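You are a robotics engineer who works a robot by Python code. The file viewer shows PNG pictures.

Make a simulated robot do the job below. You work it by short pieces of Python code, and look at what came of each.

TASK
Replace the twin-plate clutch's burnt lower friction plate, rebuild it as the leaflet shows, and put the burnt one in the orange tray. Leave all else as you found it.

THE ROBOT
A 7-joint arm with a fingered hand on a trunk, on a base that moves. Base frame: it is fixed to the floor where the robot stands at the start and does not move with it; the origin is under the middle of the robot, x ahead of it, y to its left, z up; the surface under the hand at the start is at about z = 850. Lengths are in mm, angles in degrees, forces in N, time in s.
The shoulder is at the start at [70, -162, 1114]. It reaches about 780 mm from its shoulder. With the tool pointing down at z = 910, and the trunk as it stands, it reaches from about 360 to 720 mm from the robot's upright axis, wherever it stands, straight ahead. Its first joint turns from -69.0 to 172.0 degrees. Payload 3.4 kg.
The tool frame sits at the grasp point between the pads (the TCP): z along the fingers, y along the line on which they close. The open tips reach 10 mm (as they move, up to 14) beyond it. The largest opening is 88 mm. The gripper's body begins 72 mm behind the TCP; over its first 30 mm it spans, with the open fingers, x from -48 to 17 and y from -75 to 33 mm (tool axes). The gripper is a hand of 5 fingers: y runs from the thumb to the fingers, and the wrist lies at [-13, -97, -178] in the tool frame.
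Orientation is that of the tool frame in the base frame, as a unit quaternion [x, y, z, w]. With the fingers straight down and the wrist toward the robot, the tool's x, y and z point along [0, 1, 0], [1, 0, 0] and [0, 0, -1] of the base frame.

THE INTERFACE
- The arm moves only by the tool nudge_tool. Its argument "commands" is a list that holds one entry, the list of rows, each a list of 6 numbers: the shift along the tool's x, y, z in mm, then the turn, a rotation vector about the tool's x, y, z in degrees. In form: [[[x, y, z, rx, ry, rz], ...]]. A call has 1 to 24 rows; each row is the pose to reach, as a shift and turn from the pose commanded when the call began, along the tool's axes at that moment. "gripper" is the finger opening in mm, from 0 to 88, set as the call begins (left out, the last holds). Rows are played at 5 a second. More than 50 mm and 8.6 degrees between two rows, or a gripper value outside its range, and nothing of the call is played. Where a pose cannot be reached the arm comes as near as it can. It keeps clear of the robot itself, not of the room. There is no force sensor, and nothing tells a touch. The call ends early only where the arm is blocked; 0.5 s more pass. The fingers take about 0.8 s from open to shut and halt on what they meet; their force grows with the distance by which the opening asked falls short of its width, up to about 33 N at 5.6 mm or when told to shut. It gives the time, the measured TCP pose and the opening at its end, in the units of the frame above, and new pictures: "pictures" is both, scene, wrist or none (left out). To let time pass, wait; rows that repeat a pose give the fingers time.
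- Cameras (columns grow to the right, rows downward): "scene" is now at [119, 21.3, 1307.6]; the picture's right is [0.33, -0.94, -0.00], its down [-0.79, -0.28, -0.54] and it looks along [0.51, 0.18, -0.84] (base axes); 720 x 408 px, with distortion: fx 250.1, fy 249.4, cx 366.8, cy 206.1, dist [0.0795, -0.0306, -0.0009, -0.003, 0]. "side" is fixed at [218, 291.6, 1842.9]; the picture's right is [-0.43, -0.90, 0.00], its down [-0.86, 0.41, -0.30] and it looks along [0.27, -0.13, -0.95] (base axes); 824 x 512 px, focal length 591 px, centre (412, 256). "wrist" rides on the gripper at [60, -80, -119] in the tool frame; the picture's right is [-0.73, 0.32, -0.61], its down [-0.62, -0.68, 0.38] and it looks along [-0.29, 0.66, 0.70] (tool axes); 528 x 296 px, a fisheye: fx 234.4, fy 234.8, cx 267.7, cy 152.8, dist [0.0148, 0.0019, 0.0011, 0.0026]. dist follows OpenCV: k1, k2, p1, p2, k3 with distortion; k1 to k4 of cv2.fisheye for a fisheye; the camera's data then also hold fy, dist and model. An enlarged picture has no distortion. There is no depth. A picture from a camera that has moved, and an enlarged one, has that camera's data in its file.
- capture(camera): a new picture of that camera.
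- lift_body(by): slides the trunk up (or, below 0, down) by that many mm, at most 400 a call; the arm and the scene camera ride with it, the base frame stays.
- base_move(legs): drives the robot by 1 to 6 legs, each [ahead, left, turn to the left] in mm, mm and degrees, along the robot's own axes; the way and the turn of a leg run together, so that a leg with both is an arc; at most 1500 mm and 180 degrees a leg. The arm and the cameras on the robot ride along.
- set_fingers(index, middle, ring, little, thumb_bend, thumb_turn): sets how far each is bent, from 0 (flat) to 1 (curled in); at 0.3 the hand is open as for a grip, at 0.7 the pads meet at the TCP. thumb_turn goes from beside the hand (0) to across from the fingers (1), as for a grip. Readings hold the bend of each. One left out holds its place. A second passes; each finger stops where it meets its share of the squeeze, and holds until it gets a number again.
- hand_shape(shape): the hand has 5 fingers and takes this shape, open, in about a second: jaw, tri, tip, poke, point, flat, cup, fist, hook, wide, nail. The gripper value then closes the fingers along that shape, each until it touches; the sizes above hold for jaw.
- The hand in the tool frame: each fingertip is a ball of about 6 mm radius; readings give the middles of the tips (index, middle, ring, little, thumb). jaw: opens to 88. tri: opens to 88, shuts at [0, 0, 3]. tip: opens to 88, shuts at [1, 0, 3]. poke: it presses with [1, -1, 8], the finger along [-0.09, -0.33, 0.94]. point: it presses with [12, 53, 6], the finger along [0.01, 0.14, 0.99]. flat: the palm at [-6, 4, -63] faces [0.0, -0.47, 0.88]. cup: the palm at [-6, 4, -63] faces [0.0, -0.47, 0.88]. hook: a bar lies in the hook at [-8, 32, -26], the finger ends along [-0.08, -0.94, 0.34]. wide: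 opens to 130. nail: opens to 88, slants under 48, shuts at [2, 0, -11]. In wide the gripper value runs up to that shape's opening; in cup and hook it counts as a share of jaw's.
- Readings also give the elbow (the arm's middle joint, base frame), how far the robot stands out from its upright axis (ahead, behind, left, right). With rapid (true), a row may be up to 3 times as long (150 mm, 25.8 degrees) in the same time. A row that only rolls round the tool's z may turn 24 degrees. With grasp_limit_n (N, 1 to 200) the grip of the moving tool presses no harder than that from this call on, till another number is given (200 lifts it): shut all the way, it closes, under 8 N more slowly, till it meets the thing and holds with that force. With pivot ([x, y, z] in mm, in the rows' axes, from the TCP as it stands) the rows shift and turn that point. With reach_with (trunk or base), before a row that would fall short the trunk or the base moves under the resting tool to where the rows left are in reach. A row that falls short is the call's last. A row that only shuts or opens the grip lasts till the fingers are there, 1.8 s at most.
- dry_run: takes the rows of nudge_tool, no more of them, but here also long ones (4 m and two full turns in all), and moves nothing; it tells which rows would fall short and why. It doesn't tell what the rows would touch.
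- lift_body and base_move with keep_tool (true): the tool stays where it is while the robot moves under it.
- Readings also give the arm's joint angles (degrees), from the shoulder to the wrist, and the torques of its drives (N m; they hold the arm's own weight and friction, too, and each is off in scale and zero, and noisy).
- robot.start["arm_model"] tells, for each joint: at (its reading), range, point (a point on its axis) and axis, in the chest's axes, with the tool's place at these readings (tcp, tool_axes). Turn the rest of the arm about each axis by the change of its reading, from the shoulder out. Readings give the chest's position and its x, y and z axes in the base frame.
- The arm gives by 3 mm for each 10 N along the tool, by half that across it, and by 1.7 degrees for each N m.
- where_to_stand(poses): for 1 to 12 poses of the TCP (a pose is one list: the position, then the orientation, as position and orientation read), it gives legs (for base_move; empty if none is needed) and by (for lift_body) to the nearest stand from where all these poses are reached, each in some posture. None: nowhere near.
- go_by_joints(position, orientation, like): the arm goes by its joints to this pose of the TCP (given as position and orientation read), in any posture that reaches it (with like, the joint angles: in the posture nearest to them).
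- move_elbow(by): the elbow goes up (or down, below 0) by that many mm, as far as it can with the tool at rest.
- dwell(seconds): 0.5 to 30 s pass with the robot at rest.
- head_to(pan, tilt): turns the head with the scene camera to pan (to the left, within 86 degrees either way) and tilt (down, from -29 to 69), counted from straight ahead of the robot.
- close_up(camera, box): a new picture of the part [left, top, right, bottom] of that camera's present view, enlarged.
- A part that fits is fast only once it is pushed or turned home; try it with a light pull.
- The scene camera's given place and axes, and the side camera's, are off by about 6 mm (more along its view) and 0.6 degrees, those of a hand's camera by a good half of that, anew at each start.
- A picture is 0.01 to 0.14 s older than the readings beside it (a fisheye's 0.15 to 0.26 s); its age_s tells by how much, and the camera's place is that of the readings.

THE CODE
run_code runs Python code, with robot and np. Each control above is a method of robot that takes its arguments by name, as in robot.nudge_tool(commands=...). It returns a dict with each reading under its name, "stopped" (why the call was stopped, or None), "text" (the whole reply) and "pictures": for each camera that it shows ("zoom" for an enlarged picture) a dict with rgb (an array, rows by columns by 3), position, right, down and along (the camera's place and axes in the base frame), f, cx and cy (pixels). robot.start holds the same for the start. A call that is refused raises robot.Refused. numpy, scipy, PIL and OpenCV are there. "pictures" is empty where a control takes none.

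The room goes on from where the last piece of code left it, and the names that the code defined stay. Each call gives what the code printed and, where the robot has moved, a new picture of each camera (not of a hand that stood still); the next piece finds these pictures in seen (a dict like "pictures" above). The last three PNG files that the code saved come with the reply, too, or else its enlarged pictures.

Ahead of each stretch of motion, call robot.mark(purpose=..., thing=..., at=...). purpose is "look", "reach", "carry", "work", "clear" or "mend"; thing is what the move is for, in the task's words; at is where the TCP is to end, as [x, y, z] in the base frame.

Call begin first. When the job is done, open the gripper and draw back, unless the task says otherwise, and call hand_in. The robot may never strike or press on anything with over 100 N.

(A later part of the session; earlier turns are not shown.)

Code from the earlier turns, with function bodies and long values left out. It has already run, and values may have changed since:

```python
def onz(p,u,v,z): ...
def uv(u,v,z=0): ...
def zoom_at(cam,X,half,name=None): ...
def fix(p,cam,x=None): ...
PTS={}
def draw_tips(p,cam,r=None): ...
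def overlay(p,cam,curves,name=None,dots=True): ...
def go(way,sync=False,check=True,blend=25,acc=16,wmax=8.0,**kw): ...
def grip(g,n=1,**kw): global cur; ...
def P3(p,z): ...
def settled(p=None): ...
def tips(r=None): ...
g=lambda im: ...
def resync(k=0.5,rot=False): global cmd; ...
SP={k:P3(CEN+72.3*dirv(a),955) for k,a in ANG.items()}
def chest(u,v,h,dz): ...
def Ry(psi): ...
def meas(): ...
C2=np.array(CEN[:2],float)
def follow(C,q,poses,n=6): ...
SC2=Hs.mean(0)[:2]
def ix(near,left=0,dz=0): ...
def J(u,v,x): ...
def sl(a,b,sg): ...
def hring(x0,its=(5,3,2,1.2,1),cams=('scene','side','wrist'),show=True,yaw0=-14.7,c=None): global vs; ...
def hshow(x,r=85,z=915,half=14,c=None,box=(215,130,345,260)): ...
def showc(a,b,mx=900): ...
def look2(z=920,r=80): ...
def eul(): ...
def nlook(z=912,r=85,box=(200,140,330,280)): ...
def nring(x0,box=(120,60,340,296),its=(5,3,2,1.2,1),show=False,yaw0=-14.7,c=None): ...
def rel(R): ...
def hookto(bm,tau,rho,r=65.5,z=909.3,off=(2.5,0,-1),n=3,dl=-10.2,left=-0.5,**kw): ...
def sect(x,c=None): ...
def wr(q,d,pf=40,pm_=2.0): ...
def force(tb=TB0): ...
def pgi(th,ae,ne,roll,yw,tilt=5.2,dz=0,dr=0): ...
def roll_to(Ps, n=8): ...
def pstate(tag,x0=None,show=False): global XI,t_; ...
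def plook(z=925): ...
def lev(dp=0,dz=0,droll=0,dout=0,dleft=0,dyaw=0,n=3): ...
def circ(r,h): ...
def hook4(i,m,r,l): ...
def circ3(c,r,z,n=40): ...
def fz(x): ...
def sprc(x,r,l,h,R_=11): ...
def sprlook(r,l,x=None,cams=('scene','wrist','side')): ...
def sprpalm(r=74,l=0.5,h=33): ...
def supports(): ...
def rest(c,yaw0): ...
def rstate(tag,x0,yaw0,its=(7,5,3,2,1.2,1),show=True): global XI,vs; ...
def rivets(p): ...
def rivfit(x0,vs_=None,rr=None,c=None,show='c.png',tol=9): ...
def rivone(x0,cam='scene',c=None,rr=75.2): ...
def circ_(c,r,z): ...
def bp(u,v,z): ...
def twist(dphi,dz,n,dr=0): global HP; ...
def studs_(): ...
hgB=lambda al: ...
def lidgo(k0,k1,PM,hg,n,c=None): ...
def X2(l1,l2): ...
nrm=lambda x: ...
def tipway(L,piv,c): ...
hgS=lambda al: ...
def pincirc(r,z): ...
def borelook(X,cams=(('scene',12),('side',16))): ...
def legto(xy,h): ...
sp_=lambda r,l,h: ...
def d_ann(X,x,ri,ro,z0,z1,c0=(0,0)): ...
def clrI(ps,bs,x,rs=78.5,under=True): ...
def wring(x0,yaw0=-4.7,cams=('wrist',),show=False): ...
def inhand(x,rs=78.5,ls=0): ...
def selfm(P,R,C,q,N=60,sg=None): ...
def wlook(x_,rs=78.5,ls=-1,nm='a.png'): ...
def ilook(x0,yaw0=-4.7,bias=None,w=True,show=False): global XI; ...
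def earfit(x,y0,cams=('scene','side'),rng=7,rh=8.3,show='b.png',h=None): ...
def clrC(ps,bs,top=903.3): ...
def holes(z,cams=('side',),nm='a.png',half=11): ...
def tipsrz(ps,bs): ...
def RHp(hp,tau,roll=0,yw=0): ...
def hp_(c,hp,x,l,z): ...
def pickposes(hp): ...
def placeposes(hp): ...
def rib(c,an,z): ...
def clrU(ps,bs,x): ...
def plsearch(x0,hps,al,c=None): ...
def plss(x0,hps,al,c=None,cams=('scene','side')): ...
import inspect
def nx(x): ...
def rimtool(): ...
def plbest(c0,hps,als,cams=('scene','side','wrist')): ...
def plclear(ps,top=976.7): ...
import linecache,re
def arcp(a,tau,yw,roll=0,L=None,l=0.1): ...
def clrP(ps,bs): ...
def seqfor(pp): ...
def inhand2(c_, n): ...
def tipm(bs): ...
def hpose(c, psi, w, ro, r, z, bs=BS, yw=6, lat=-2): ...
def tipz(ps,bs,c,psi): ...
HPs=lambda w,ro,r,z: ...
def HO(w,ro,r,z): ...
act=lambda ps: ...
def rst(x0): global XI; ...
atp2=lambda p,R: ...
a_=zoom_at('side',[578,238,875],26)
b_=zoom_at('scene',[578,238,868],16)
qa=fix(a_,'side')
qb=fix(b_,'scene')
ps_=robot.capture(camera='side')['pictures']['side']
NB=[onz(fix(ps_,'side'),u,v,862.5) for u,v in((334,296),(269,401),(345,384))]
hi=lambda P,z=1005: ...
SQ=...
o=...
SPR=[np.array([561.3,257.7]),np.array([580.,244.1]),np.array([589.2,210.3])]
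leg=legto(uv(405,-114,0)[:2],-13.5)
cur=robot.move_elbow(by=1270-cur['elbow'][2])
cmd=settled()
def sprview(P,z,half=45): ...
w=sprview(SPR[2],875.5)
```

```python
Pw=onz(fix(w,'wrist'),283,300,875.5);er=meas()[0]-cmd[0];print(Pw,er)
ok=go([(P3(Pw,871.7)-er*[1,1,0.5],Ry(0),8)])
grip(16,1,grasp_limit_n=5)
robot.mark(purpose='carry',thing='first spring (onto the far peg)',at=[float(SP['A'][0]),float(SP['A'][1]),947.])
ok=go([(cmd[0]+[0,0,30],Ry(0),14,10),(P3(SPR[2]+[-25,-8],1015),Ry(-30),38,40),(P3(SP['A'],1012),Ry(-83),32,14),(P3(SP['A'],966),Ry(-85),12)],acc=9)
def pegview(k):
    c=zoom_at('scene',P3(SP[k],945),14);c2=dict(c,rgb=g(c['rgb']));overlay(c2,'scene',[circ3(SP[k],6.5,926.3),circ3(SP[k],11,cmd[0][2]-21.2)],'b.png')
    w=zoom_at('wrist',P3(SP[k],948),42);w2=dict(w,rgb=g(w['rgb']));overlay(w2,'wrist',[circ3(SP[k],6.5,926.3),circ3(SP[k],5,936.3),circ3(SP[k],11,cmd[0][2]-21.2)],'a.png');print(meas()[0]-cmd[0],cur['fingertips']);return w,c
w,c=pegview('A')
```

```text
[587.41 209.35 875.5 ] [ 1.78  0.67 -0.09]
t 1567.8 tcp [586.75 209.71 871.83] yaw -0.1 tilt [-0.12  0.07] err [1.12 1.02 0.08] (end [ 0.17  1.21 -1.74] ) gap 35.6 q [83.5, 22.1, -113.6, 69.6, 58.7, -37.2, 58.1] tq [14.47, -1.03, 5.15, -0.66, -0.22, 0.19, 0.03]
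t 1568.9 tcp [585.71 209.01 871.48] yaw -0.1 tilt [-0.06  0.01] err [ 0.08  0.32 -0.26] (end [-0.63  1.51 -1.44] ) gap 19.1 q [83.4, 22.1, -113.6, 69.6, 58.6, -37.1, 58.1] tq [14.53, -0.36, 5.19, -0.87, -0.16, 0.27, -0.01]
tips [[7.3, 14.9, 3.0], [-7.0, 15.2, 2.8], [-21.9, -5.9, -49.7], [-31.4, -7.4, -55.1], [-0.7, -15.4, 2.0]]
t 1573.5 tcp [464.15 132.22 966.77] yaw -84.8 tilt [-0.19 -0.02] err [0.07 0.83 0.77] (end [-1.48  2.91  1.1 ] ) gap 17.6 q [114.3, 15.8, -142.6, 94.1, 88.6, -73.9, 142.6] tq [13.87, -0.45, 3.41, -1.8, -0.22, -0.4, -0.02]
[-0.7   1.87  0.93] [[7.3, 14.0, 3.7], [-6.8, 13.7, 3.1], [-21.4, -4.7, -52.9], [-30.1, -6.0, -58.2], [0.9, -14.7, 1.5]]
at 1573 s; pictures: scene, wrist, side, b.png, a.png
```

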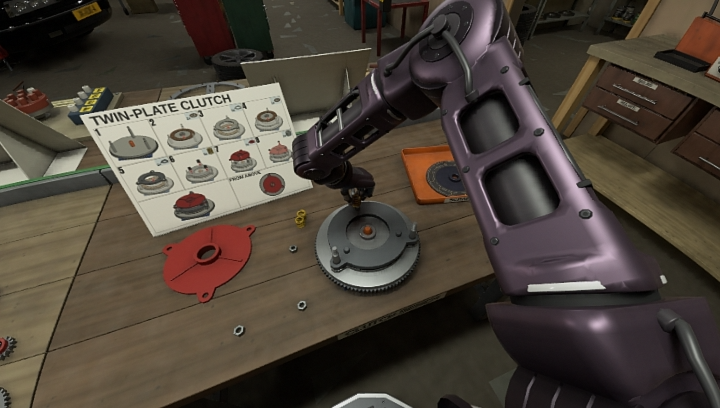

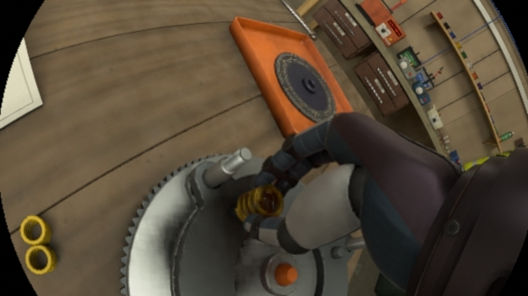

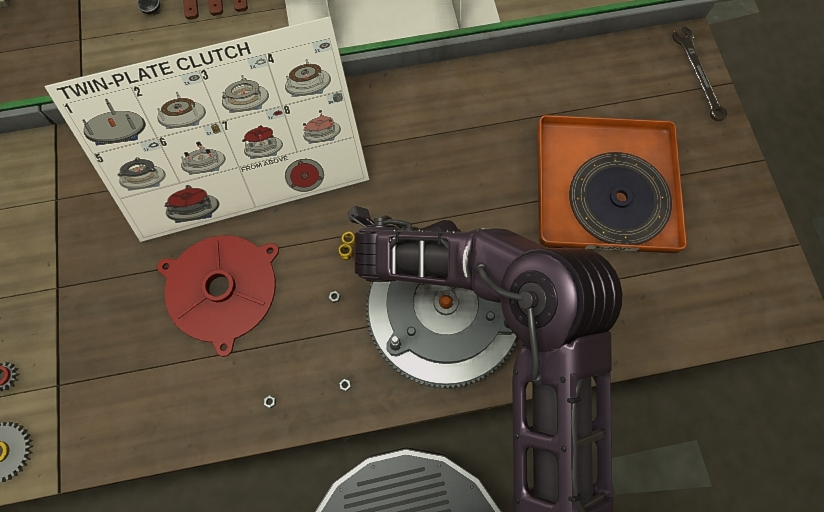

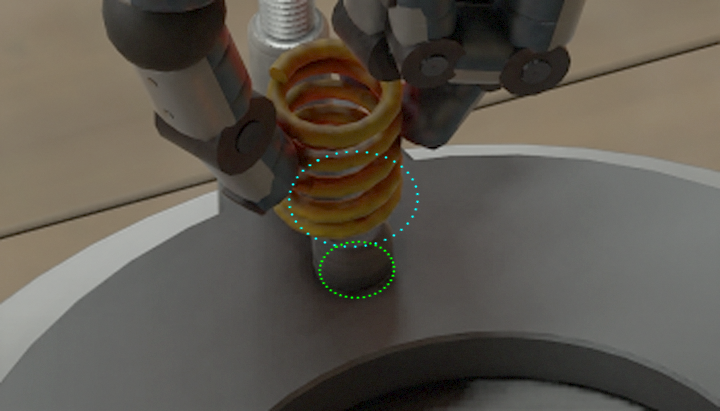

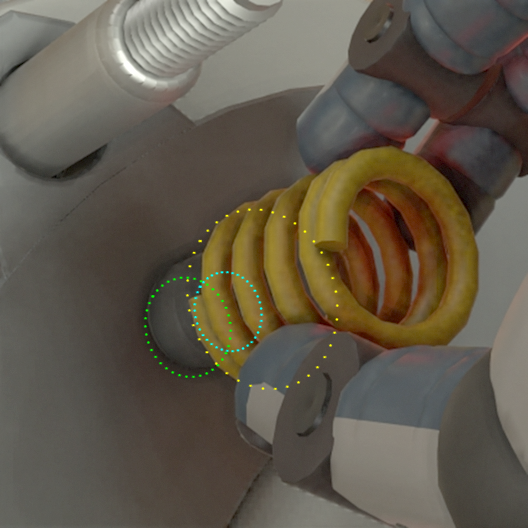

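```python
ok=go([(cmd[0]+[0.2,-1.7,-6],cmd[1],3,1),(cmd[0]+[0.2,-1.7,-19.3],cmd[1],4)],acc=3)
w,c=pegview('A')
```

```text
t 1574.9 tcp [464.44 129.38 946.48] yaw -84.8 tilt [-0.16  0.02] err [ 0.16 -0.3  -0.22] (end [ 0.22  0.41 -0.4 ] ) gap 18.0 q [111.5, 15.9, -143.2, 92.8, 86.6, -72.6, 143.3] tq [13.22, -0.97, 3.02, -2.14, -0.39, -0.48, 0.04]
[ 0.19  0.06 -0.31] [[7.3, 14.0, 3.7], [-6.8, 13.7, 3.1], [-21.4, -4.7, -52.9], [-30.1, -6.0, -58.2], [0.9, -16.2, 1.7]]
at 1575 s; pictures: scene, wrist, side, b.png, a.png
```

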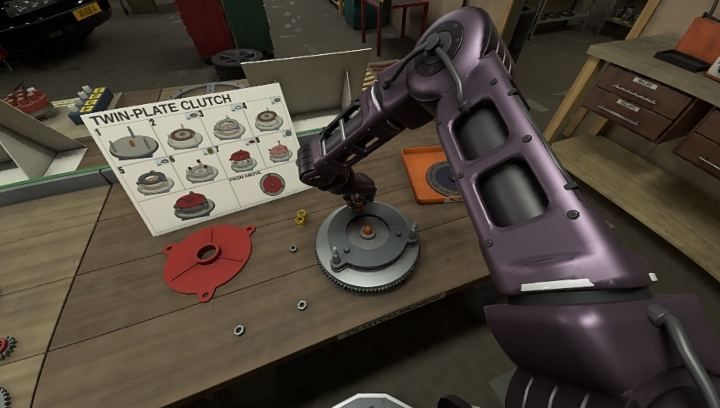

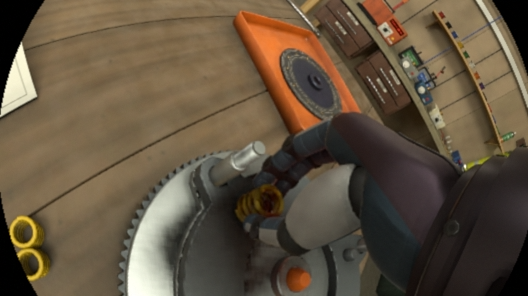

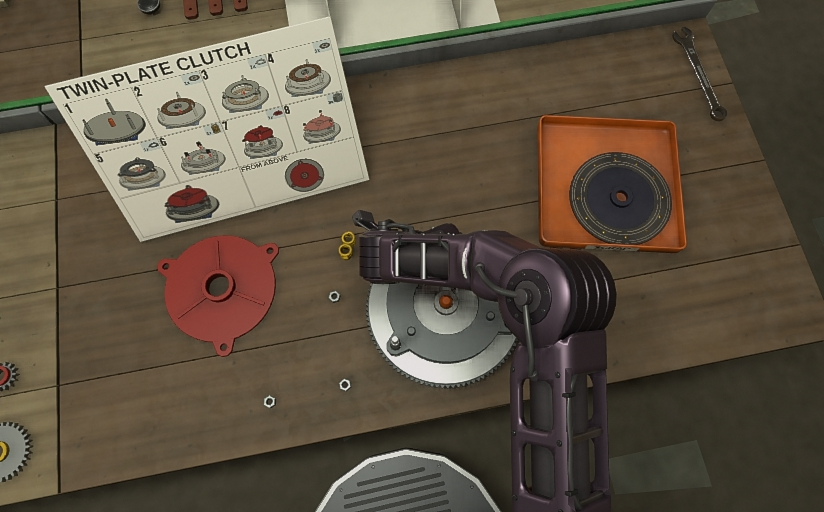

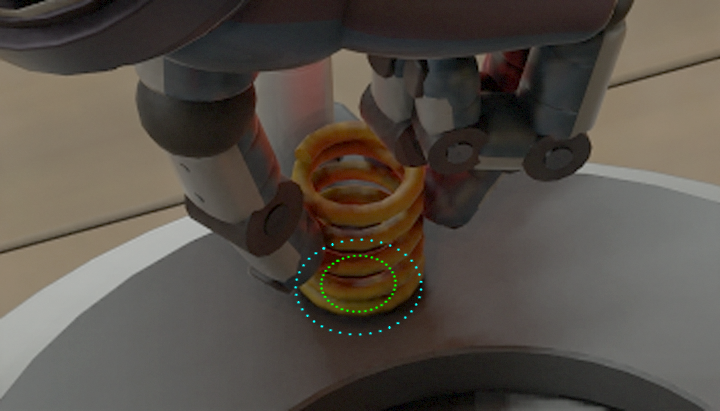

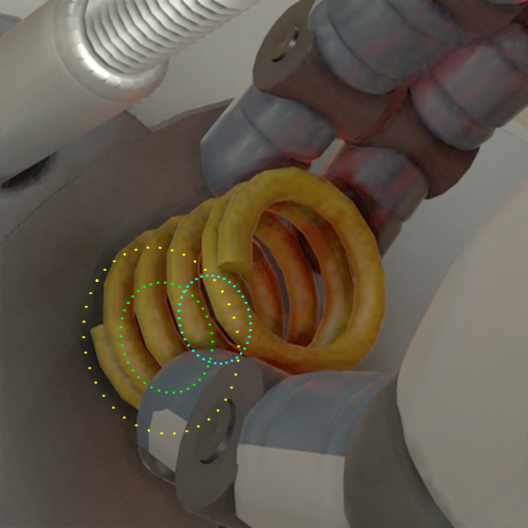

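```python
ok=go([(cmd[0]+[0,0,-1.5],cmd[1],2)],acc=3)
robot.mark(purpose='clear',thing='first spring',at=[464.,131.,1005.])
grip(38,1,grasp_limit_n=200)
robot.mark(purpose='reach',thing='second spring',at=[561.3,257.7,872])
SPR[0]=SPR[0]+[-1.5,-0.6]
ok=go([(cmd[0]+[0,0,22],cmd[1],12,8),(P3(SP['A'],1012),Ry(-80),30,22),(P3(SPR[0]+[-15,-20],1000),Ry(40),42,35),(P3(SPR[0],925),Ry(54),30,10),(P3(SPR[0],896),Ry(54),12)],acc=11)
w=sprview(SPR[0],875.5);print(meas()[0]-cmd[0])
c=zoom_at('scene',P3(SP['A'],940),14);overlay(dict(c,rgb=g(c['rgb'])),'scene',[circ3(SP['A'],11,926.3),circ3(SP['A'],11,951.5)],'b.png')
```

```text
t 1575.4 tcp [463.81 129.44 946.31] yaw -84.7 tilt [-0.14 -0.01] err [-0.47 -0.24  1.11] (end [-0.78  0.71  0.8 ] ) gap 18.1 q [111.5, 15.9, -143.3, 93.1, 86.4, -72.6, 143.7] tq [11.92, -0.43, 2.7, -1.54, 0.03, -0.47, -0.01]
t 1577.0 tcp [463.29 127.82 944.78] yaw -84.8 tilt [-0.15 -0.04] err [-0.99 -1.87 -0.42] (end [-1.98 -0.19 -0.9 ] ) gap 38.4 q [111.4, 15.8, -143.3, 92.9, 86.4, -72.6, 143.7] tq [13.43, -0.97, 3.42, -2.05, -0.17, -0.42, -0.02]
tips [[6.5, 25.0, 3.4], [-7.3, 24.0, 2.7], [-20.9, -3.9, -46.6], [-30.4, -8.5, -53.1], [-0.2, -26.3, 3.2]]
t 1583.1 tcp [558.28 257.72 894.43] yaw 54.0 tilt [-0.14 -0.03] err [-1.52  0.62 -1.57] (end [-2.4  1.5 -3.2] ) gap 38.4 q [80.5, 22.9, -102.3, 62.2, 114.0, -40.7, -41.1] tq [14.91, 0.03, 4.76, 0.04, 0.23, 0.32, 0.02]
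[-1.96  1.06 -2.38]
at 1583 s; pictures: scene, wrist, side, a.png, b.png
```

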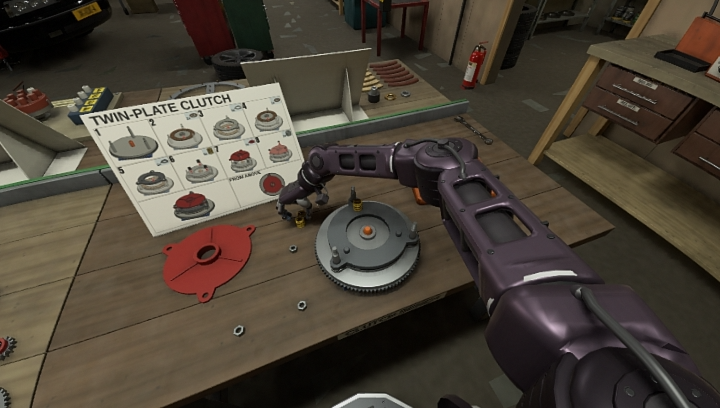

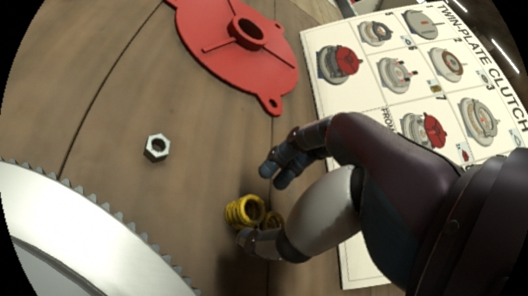

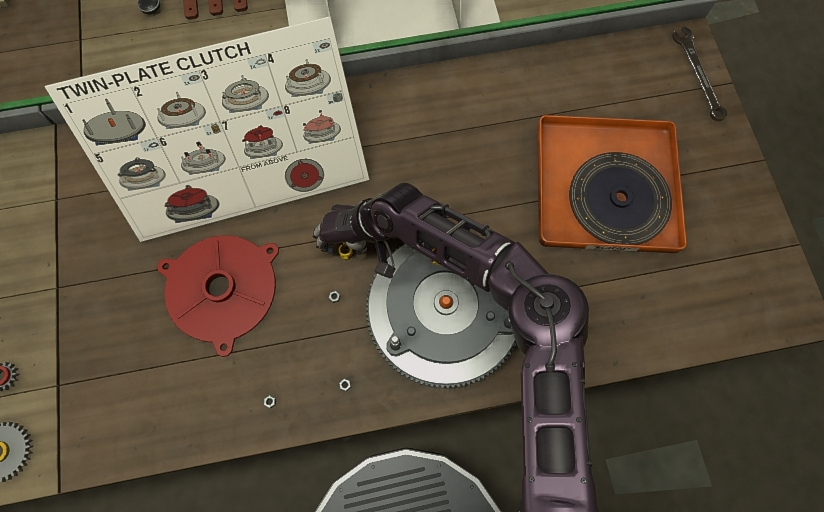

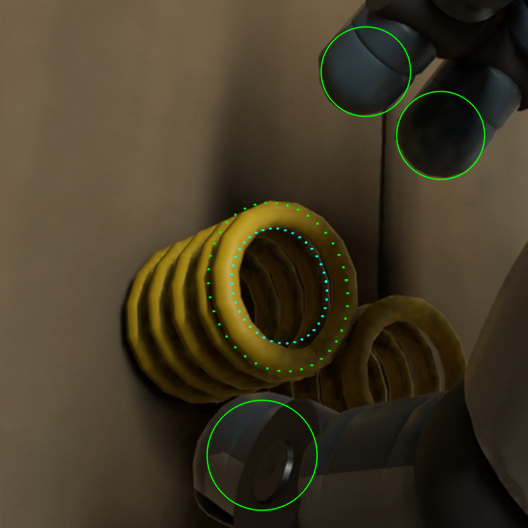

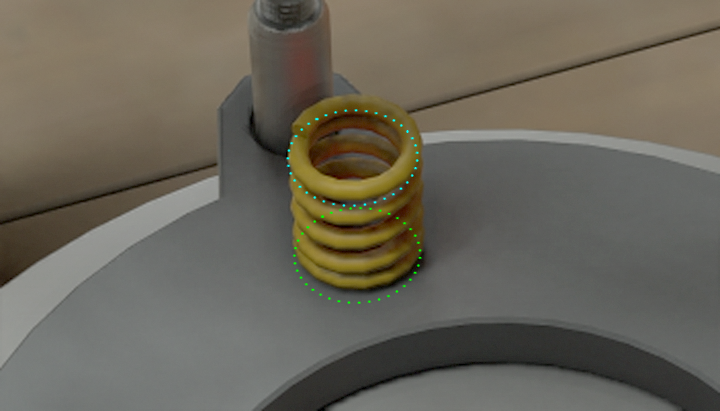

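```python
Pw=onz(fix(w,'wrist'),285,290,875.5);er=meas()[0]-cmd[0];print(Pw,er)
ok=go([(P3(Pw,871.7)-er*[0.8,0.8,0.7],Ry(54),8)])
grip(16,1,grasp_limit_n=5)
robot.mark(purpose='carry',thing='second spring (onto the right peg)',at=[float(SP['B'][0]),float(SP['B'][1]),947.])
ok=go([(cmd[0]+[-1.5,1,32],Ry(54),12,10),(P3(SPR[0]+[-30,-20],1018),Ry(65),38,40),(P3(SP['B'],1014),Ry(108),36,14),(P3(SP['B'],966),Ry(110),12)],acc=9)
w,c=pegview('B')
```

```text
[560.45 256.33 875.5 ] [-1.96  1.06 -2.38]
t 1584.1 tcp [561.51 256.16 872.67] yaw 53.8 tilt [-0.17 -0.03] err [-0.51  0.68 -0.7 ] (end [-2.02  0.52 -1.67] ) gap 38.4 q [77.3, 21.3, -100.8, 57.7, 114.4, -40.7, -44.7] tq [14.42, -0.68, 4.83, -0.31, 0.26, 0.32, 0.01]
t 1585.5 tcp [561.45 256.11 872.69] yaw 53.8 tilt [-0.15 -0.05] err [-0.57  0.63 -0.68] (end [-2.02  0.52 -1.67] ) gap 18.3 q [77.3, 21.3, -100.8, 57.7, 114.4, -40.7, -44.7] tq [14.57, -0.15, 5.05, -0.08, 0.33, 0.32, 0.02]
tips [[6.7, 15.7, 3.1], [-6.8, 13.5, 2.2], [-20.5, -5.6, -49.9], [-30.2, -6.8, -55.1], [0.0, -14.4, 2.5]]
t 1589.7 tcp [343.    98.35 966.44] yaw 109.7 tilt [-0.25  0.11] err [-0.29  0.01  0.44] (end [-0.19  0.46  1.7 ] ) gap 18.4 q [99.7, 57.0, -117.4, 90.7, 133.8, -75.7, -102.8] tq [10.31, -2.03, 5.53, -0.8, 0.46, -0.1, 0.01]
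[-0.24  0.24  1.07] [[6.7, 15.7, 3.1], [-6.8, 13.5, 2.2], [-20.8, -4.9, -53.7], [-30.4, -6.0, -58.2], [0.0, -14.4, 2.5]]
at 1590 s; pictures: scene, wrist, side, b.png, a.png
```

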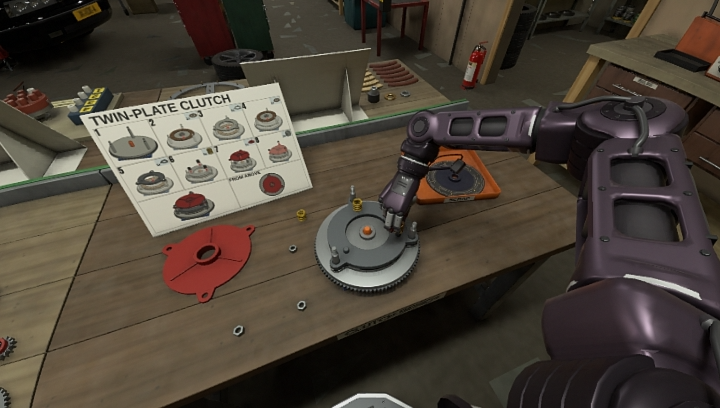

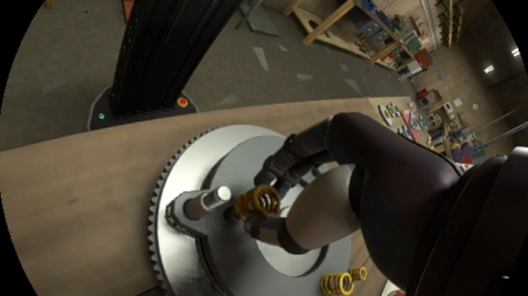

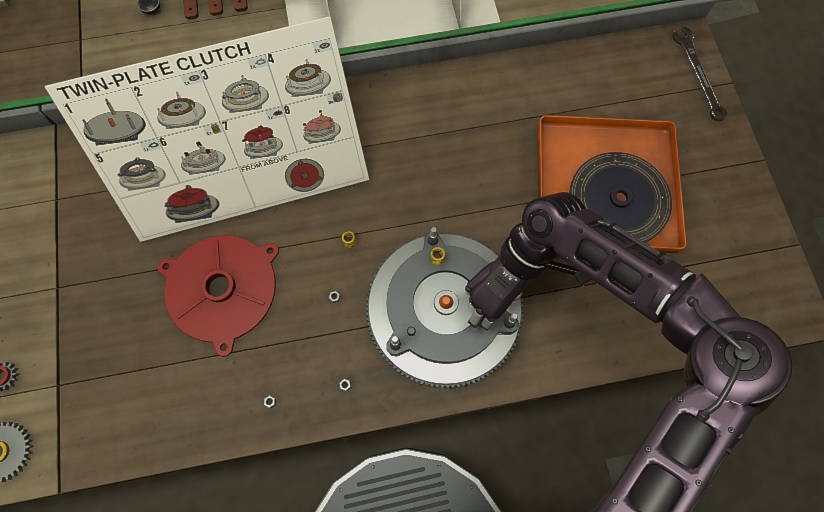

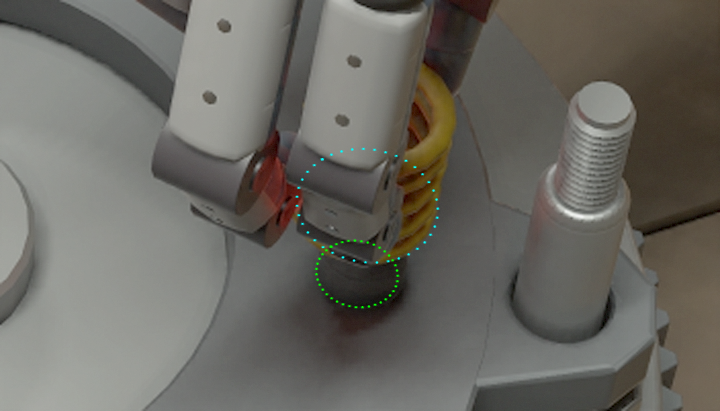

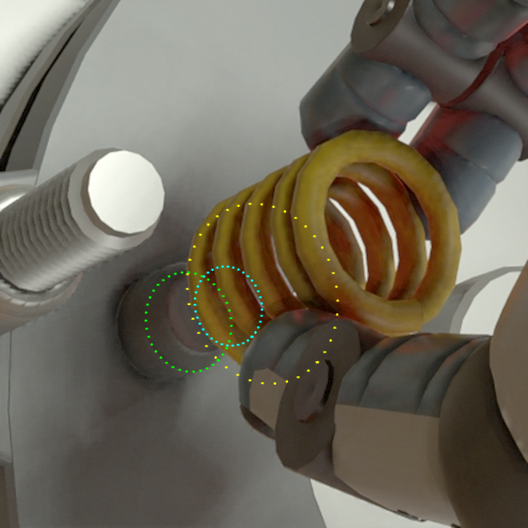

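```python
q_=fix(w,'wrist');pm,Rm=meas()
print('stud',onz(q_,127,191,976.7)-P3(PTS['B'],976.7),'peg base',onz(q_,168,321,926.3)-P3(SP['B'],926.3),'spring top',onz(q_,378,232,pm[2]+3.3)-P3(SP['B'],0),'tcp',pm-P3(SP['B'],0))
q_=fix(c,'scene');print('scene: stud',onz(q_,603,105,976.7)-P3(PTS['B'],976.7),'peg',onz(q_,361,272,926.3)-P3(SP['B'],926.3))
s_=zoom_at('side',P3(SP['A'],945),12);overlay(dict(s_,rgb=g(s_['rgb'])),'side',[circ3(SP['A'],11,951.5),circ3(PTS['A'],4.5,976.7)],'b.png')
s2=zoom_at('side',P3(SP['C'],935),14);overlay(dict(s2,rgb=g(s2['rgb'])),'side',[circ3(SP['C'],6.5,926.3),circ3(SP['C'],5,936.3),circ3(PTS['C'],4.5,976.7)],'a.png')
```

```text
stud [-0.49 -3.45  0.  ] peg base [-1.96 -2.49  0.  ] spring top [ -1.75  -0.68 970.37] tcp [ -0.24   0.24 967.07]
scene: stud [0.36 0.21 0.  ] peg [-0.23 -0.73  0.  ]
at 1590 s; pictures: b.png, a.png
```

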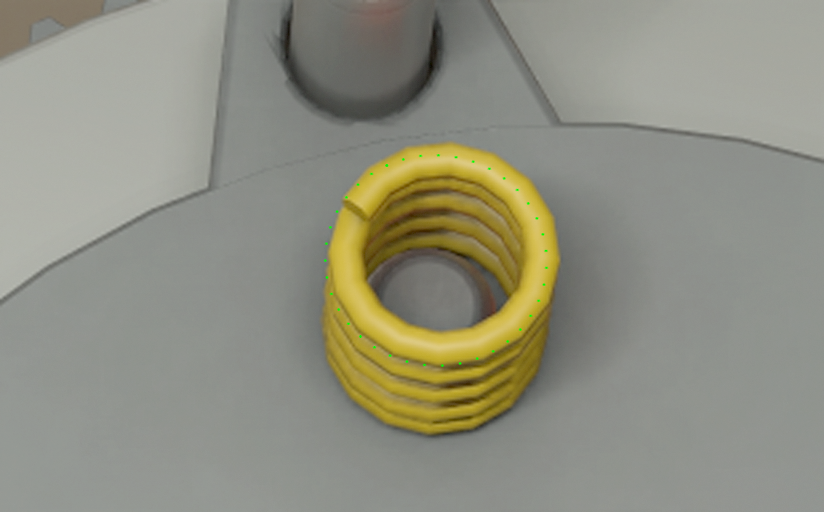

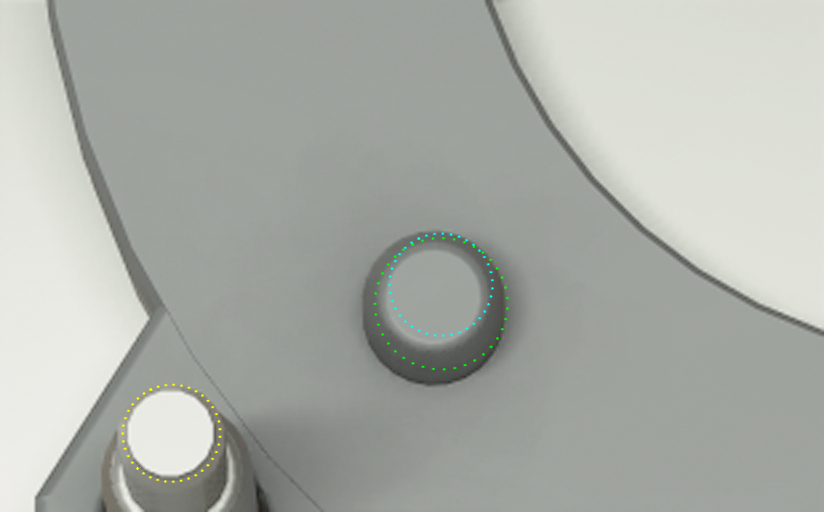

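```python
ok=go([(cmd[0]+[-0.3,-1.3,-6],cmd[1],3,1),(cmd[0]+[-0.3,-1.3,-19.5],cmd[1],4)],acc=3)
w,c=pegview('B')
```

```text
t 1591.2 tcp [342.83  97.44 947.77] yaw 109.7 tilt [-0.16  0.16] err [-0.16  0.4   1.27] (end [-0.69  0.66  1.1 ] ) gap 18.6 q [96.9, 56.5, -117.2, 89.6, 133.0, -74.2, -104.4] tq [9.57, -2.12, 4.87, -0.88, 0.4, -0.14, -0.03]
[-0.42  0.53  1.18] [[6.7, 15.7, 3.1], [-6.8, 13.5, 2.2], [-20.8, -4.9, -53.7], [-30.4, -6.0, -58.2], [0.0, -14.4, 2.5]]
at 1591 s; pictures: scene, wrist, side, b.png, a.png
```

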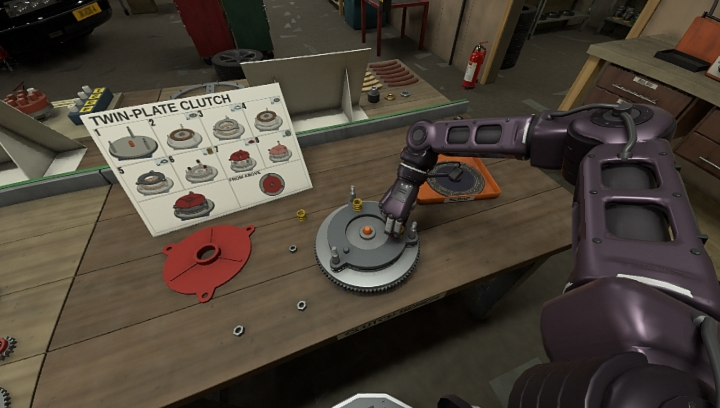

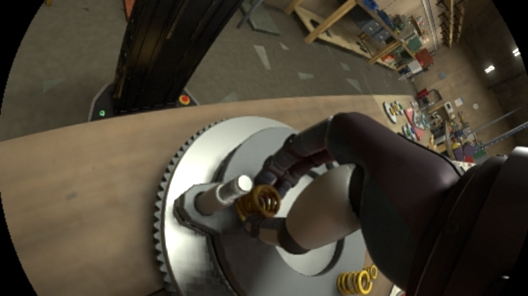

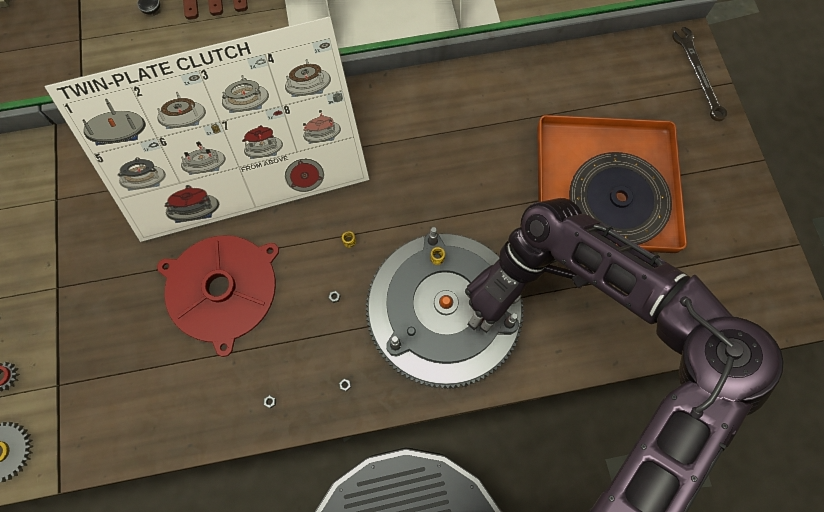

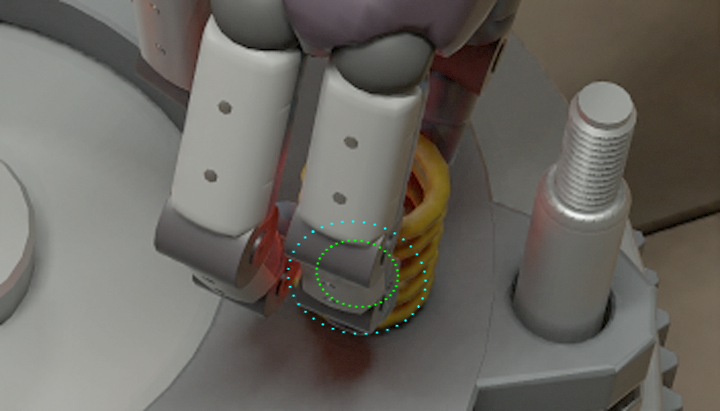

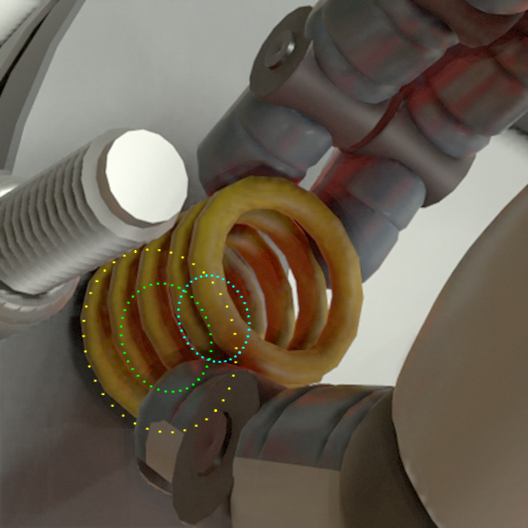

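```python
robot.mark(purpose='clear',thing='second spring',at=[343.,98.,1005.])
grip(38,1,grasp_limit_n=200)
robot.mark(purpose='reach',thing='third spring',at=[579.,244.,872])
SPR[1]=np.array([578.8,243.3])
ok=go([(cmd[0]+[0,0,22],cmd[1],12,8),(P3(SP['B'],1014),Ry(105),30,22),(P3(SPR[1]+[-20,-15],1008),Ry(25),42,35),(P3(SPR[1],925),Ry(15),30,10),(P3(SPR[1],896),Ry(15),12)],acc=11)
w=sprview(SPR[1],875.5);print(meas()[0]-cmd[0])
c=zoom_at('scene',P3(SP['B'],940),14);overlay(dict(c,rgb=g(c['rgb'])),'scene',[circ3(SP['B'],11,926.3),circ3(SP['B'],11,951.5)],'b.png')
```

```text
t 1592.7 tcp [342.51  96.88 947.24] yaw 109.7 tilt [-0.13  0.14] err [-0.48 -0.16  0.74] (end [-0.99  0.16  0.6 ] ) gap 38.5 q [96.8, 56.6, -117.2, 89.5, 133.0, -74.2, -104.5] tq [10.83, -1.57, 5.19, -0.82, 0.52, -0.17, 0.02]
tips [[5.9, 25.2, 3.6], [-7.1, 24.6, 1.9], [-20.5, -6.1, -47.0], [-30.6, -7.6, -52.3], [0.0, -26.0, 1.6]]
t 1597.3 tcp [577.65 243.92 894.38] yaw 15.0 tilt [-0.33 -0.07] err [-1.15  0.62 -1.62] (end [-0.5  0.3 -3.2] ) gap 38.5 q [89.6, 20.2, -121.5, 72.2, 72.7, -28.1, 42.0] tq [14.49, -0.73, 4.8, -1.24, -0.09, 0.39, 0.06]
[-0.82  0.46 -2.41]
at 1597 s; pictures: scene, wrist, side, a.png, b.png
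```

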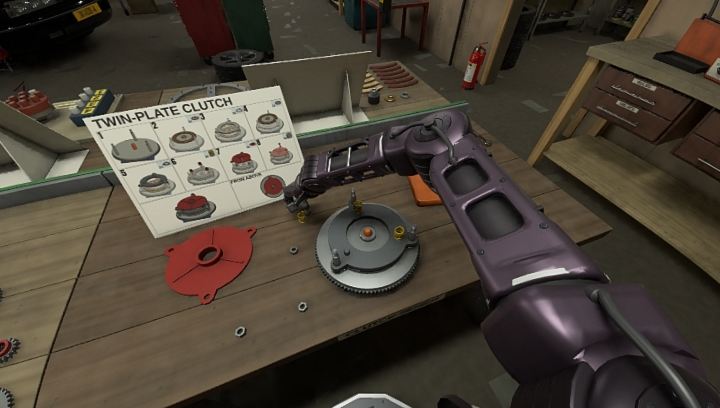

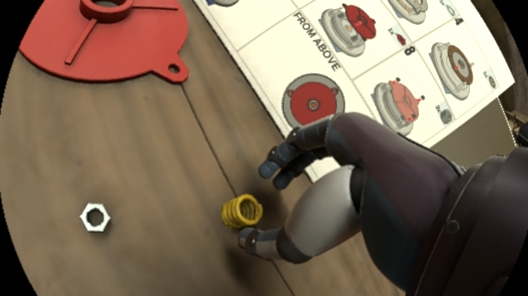

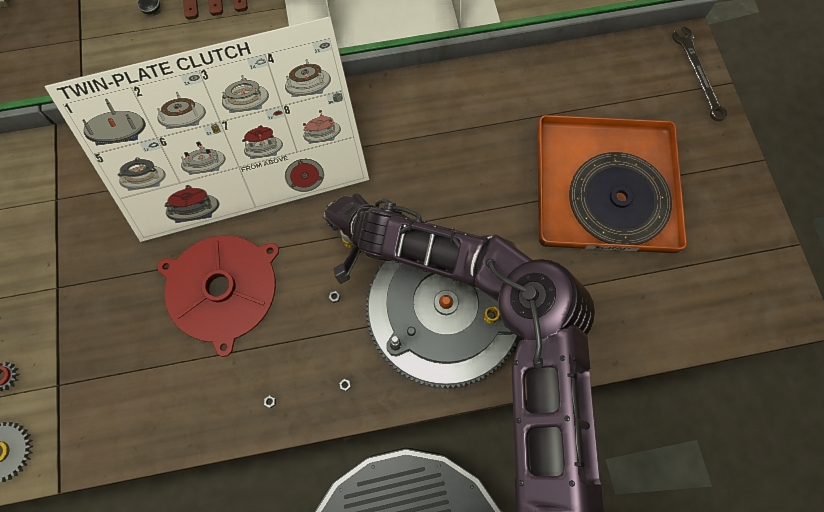

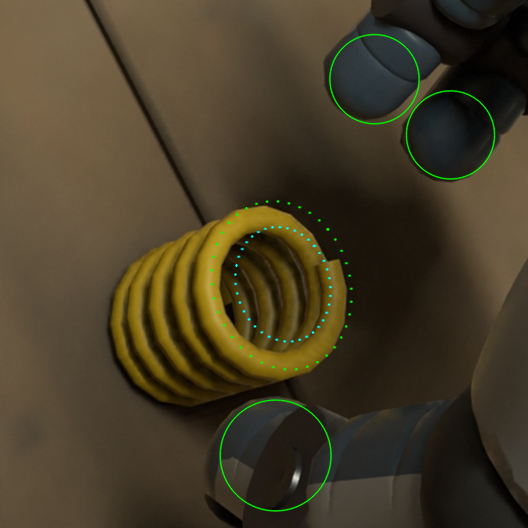

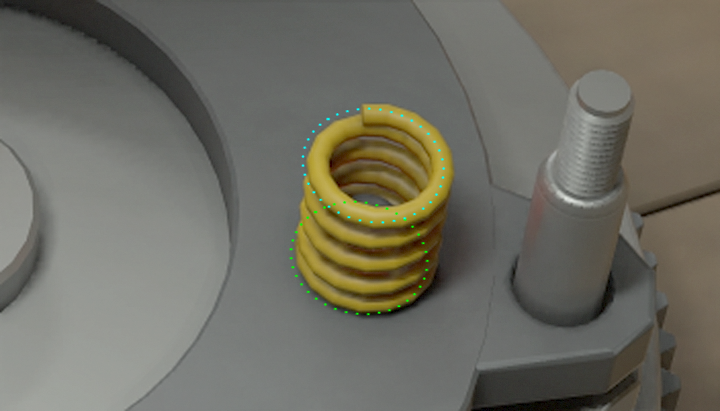

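```python
Pw=onz(fix(w,'wrist'),273,290,875.5);er=meas()[0]-cmd[0];print(Pw,er)
ok=go([(P3(Pw,871.7)-er*[0.8,0.8,0.6],Ry(15),8)])
grip(16,1,grasp_limit_n=5)
SP['C']=SP['C']+[-0.4,0.6,0]
robot.mark(purpose='carry',thing='third spring (onto the left peg)',at=[float(SP['C'][0]),float(SP['C'][1]),947.])
ok=go([(cmd[0]+[0,0,32],Ry(15),14,10),(P3(SPR[1]+[-35,-5],1005),Ry(15.3),38,40),(P3(SP['C'],1006),Ry(15.3),36,14),(P3(SP['C'],966),Ry(15.3),12)],acc=9)
w,c=pegview('C')
```

```text
[576.84 243.81 875.5 ] [-0.82  0.46 -2.41]
t 1598.2 tcp [577.39 243.75 874.87] yaw 15.0 tilt [-0.32 -0.16] err [-0.1   0.31  1.72] (end [-1.6   0.76  1.15] ) gap 38.5 q [86.9, 19.5, -121.4, 70.5, 70.0, -26.8, 43.3] tq [14.45, -0.18, 4.87, -1.01, -0.11, 0.38, -0.01]
t 1599.6 tcp [577.98 244.5  874.1 ] yaw 15.1 tilt [-0.4 -0.1] err [0.48 1.06 0.95] (end [-1.3   1.06  0.65] ) gap 19.0 q [86.8, 19.4, -121.4, 70.3, 70.1, -26.8, 43.1] tq [14.38, -0.65, 4.73, -1.24, -0.06, 0.32, -0.03]
tips [[7.3, 13.9, 3.2], [-6.9, 14.7, 3.3], [-20.7, -6.1, -50.1], [-29.9, -6.8, -55.2], [0.7, -16.1, 2.2]]
t 1603.0 tcp [373.2  221.4  965.52] yaw 15.5 tilt [-0.13 -0.1 ] err [-1.47  1.33 -0.48] (end [-0.87  2.93 -0.3 ] ) gap 18.2 q [102.3, 51.9, -122.7, 132.9, 41.6, -50.4, 72.3] tq [9.26, -1.34, 5.04, 0.39, -0.31, 0.08, 0.02]
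[-1.17  2.13 -0.39] [[7.3, 13.3, 2.7], [-6.9, 14.7, 3.3], [-21.1, -4.0, -54.2], [-30.7, -4.5, -58.0], [0.7, -16.1, 2.2]]
at 1603 s; pictures: scene, wrist, side, b.png, a.png
```

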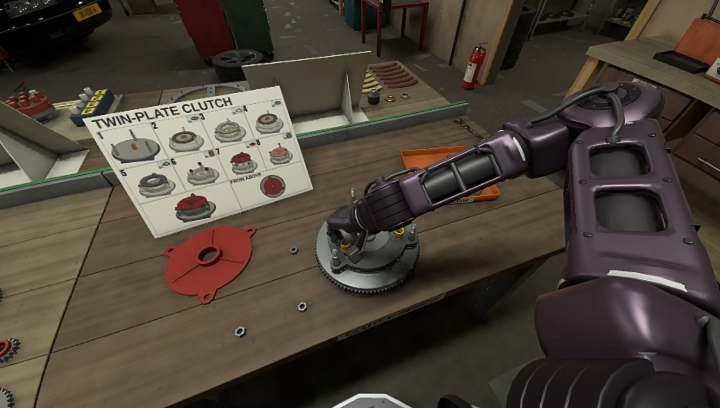

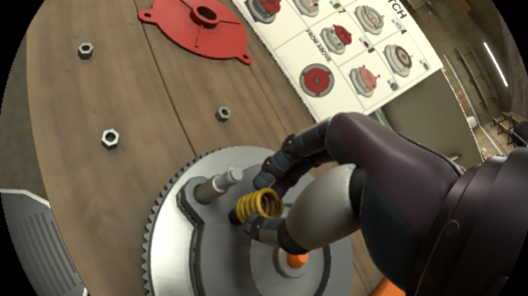

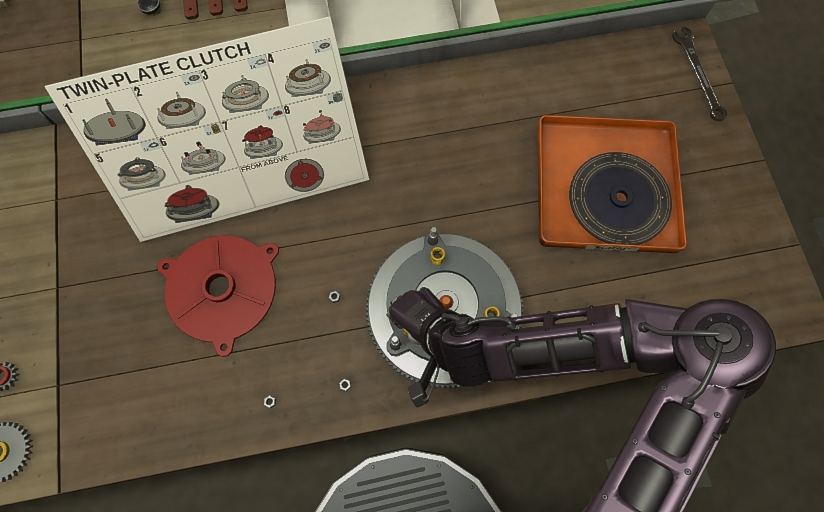

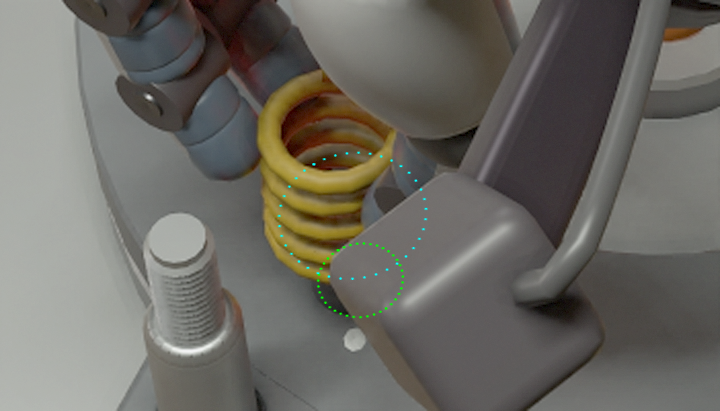

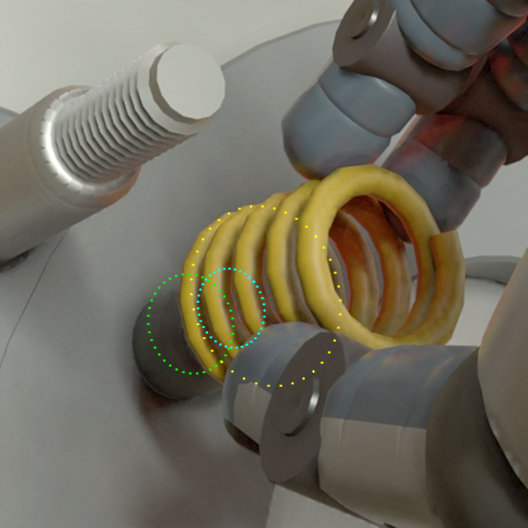

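```python
q_=fix(w,'wrist');pm,Rm=meas()
print('stud',onz(q_,191,82,976.7)-P3(PTS['C'],976.7),'peg base',onz(q_,182,341,926.3)-P3(SP['C'],926.3),'spring top',onz(q_,381,258,pm[2]+1.5)-P3(SP['C'],0),'bottom',onz(q_,256,298,pm[2]-22)-P3(SP['C'],0),'tcp',pm-P3(SP['C'],0))
q_=fix(c,'scene');print('scene: stud',onz(q_,179,236,976.7)-P3(PTS['C'],976.7),'spring top',onz(q_,332,131,pm[2]+1.5)-P3(SP['C'],0))
```

```text
stud [-3.81 -1.47  0.  ] peg base [-2.75 -0.7   0.  ] spring top [ -0.28  -0.72 967.11] bottom [ -0.99   0.45 943.61] tcp [ -1.17   2.13 965.61]
scene: stud [ 1.08 -0.58  0.  ] spring top [  0.93   1.14 967.11]
at 1603 s; pictures: none, as the robot has not moved
```

```python
ok=go([(cmd[0]+[-1.1,-1.1,-5],cmd[1],3,1),(cmd[0]+[-1.1,-1.1,-17],cmd[1],4)],acc=3)
w,c=pegview('C')
```

```text
t 1604.4 tcp [373.83 220.08 950.64] yaw 15.6 tilt [-0.09 -0.01] err [0.27 1.11 1.64] (end [-1.27  1.13  0.8 ] ) gap 18.1 q [99.2, 51.9, -122.8, 131.7, 38.3, -49.8, 72.9] tq [9.06, -0.93, 4.71, 0.49, -0.25, 0.02, 0.02]
[-0.5   1.12  1.22] [[7.3, 13.3, 2.7], [-6.9, 14.7, 3.3], [-21.1, -4.0, -54.2], [-30.7, -4.5, -58.0], [0.7, -16.1, 2.2]]
at 1604 s; pictures: scene, wrist, side, b.png, a.png
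```

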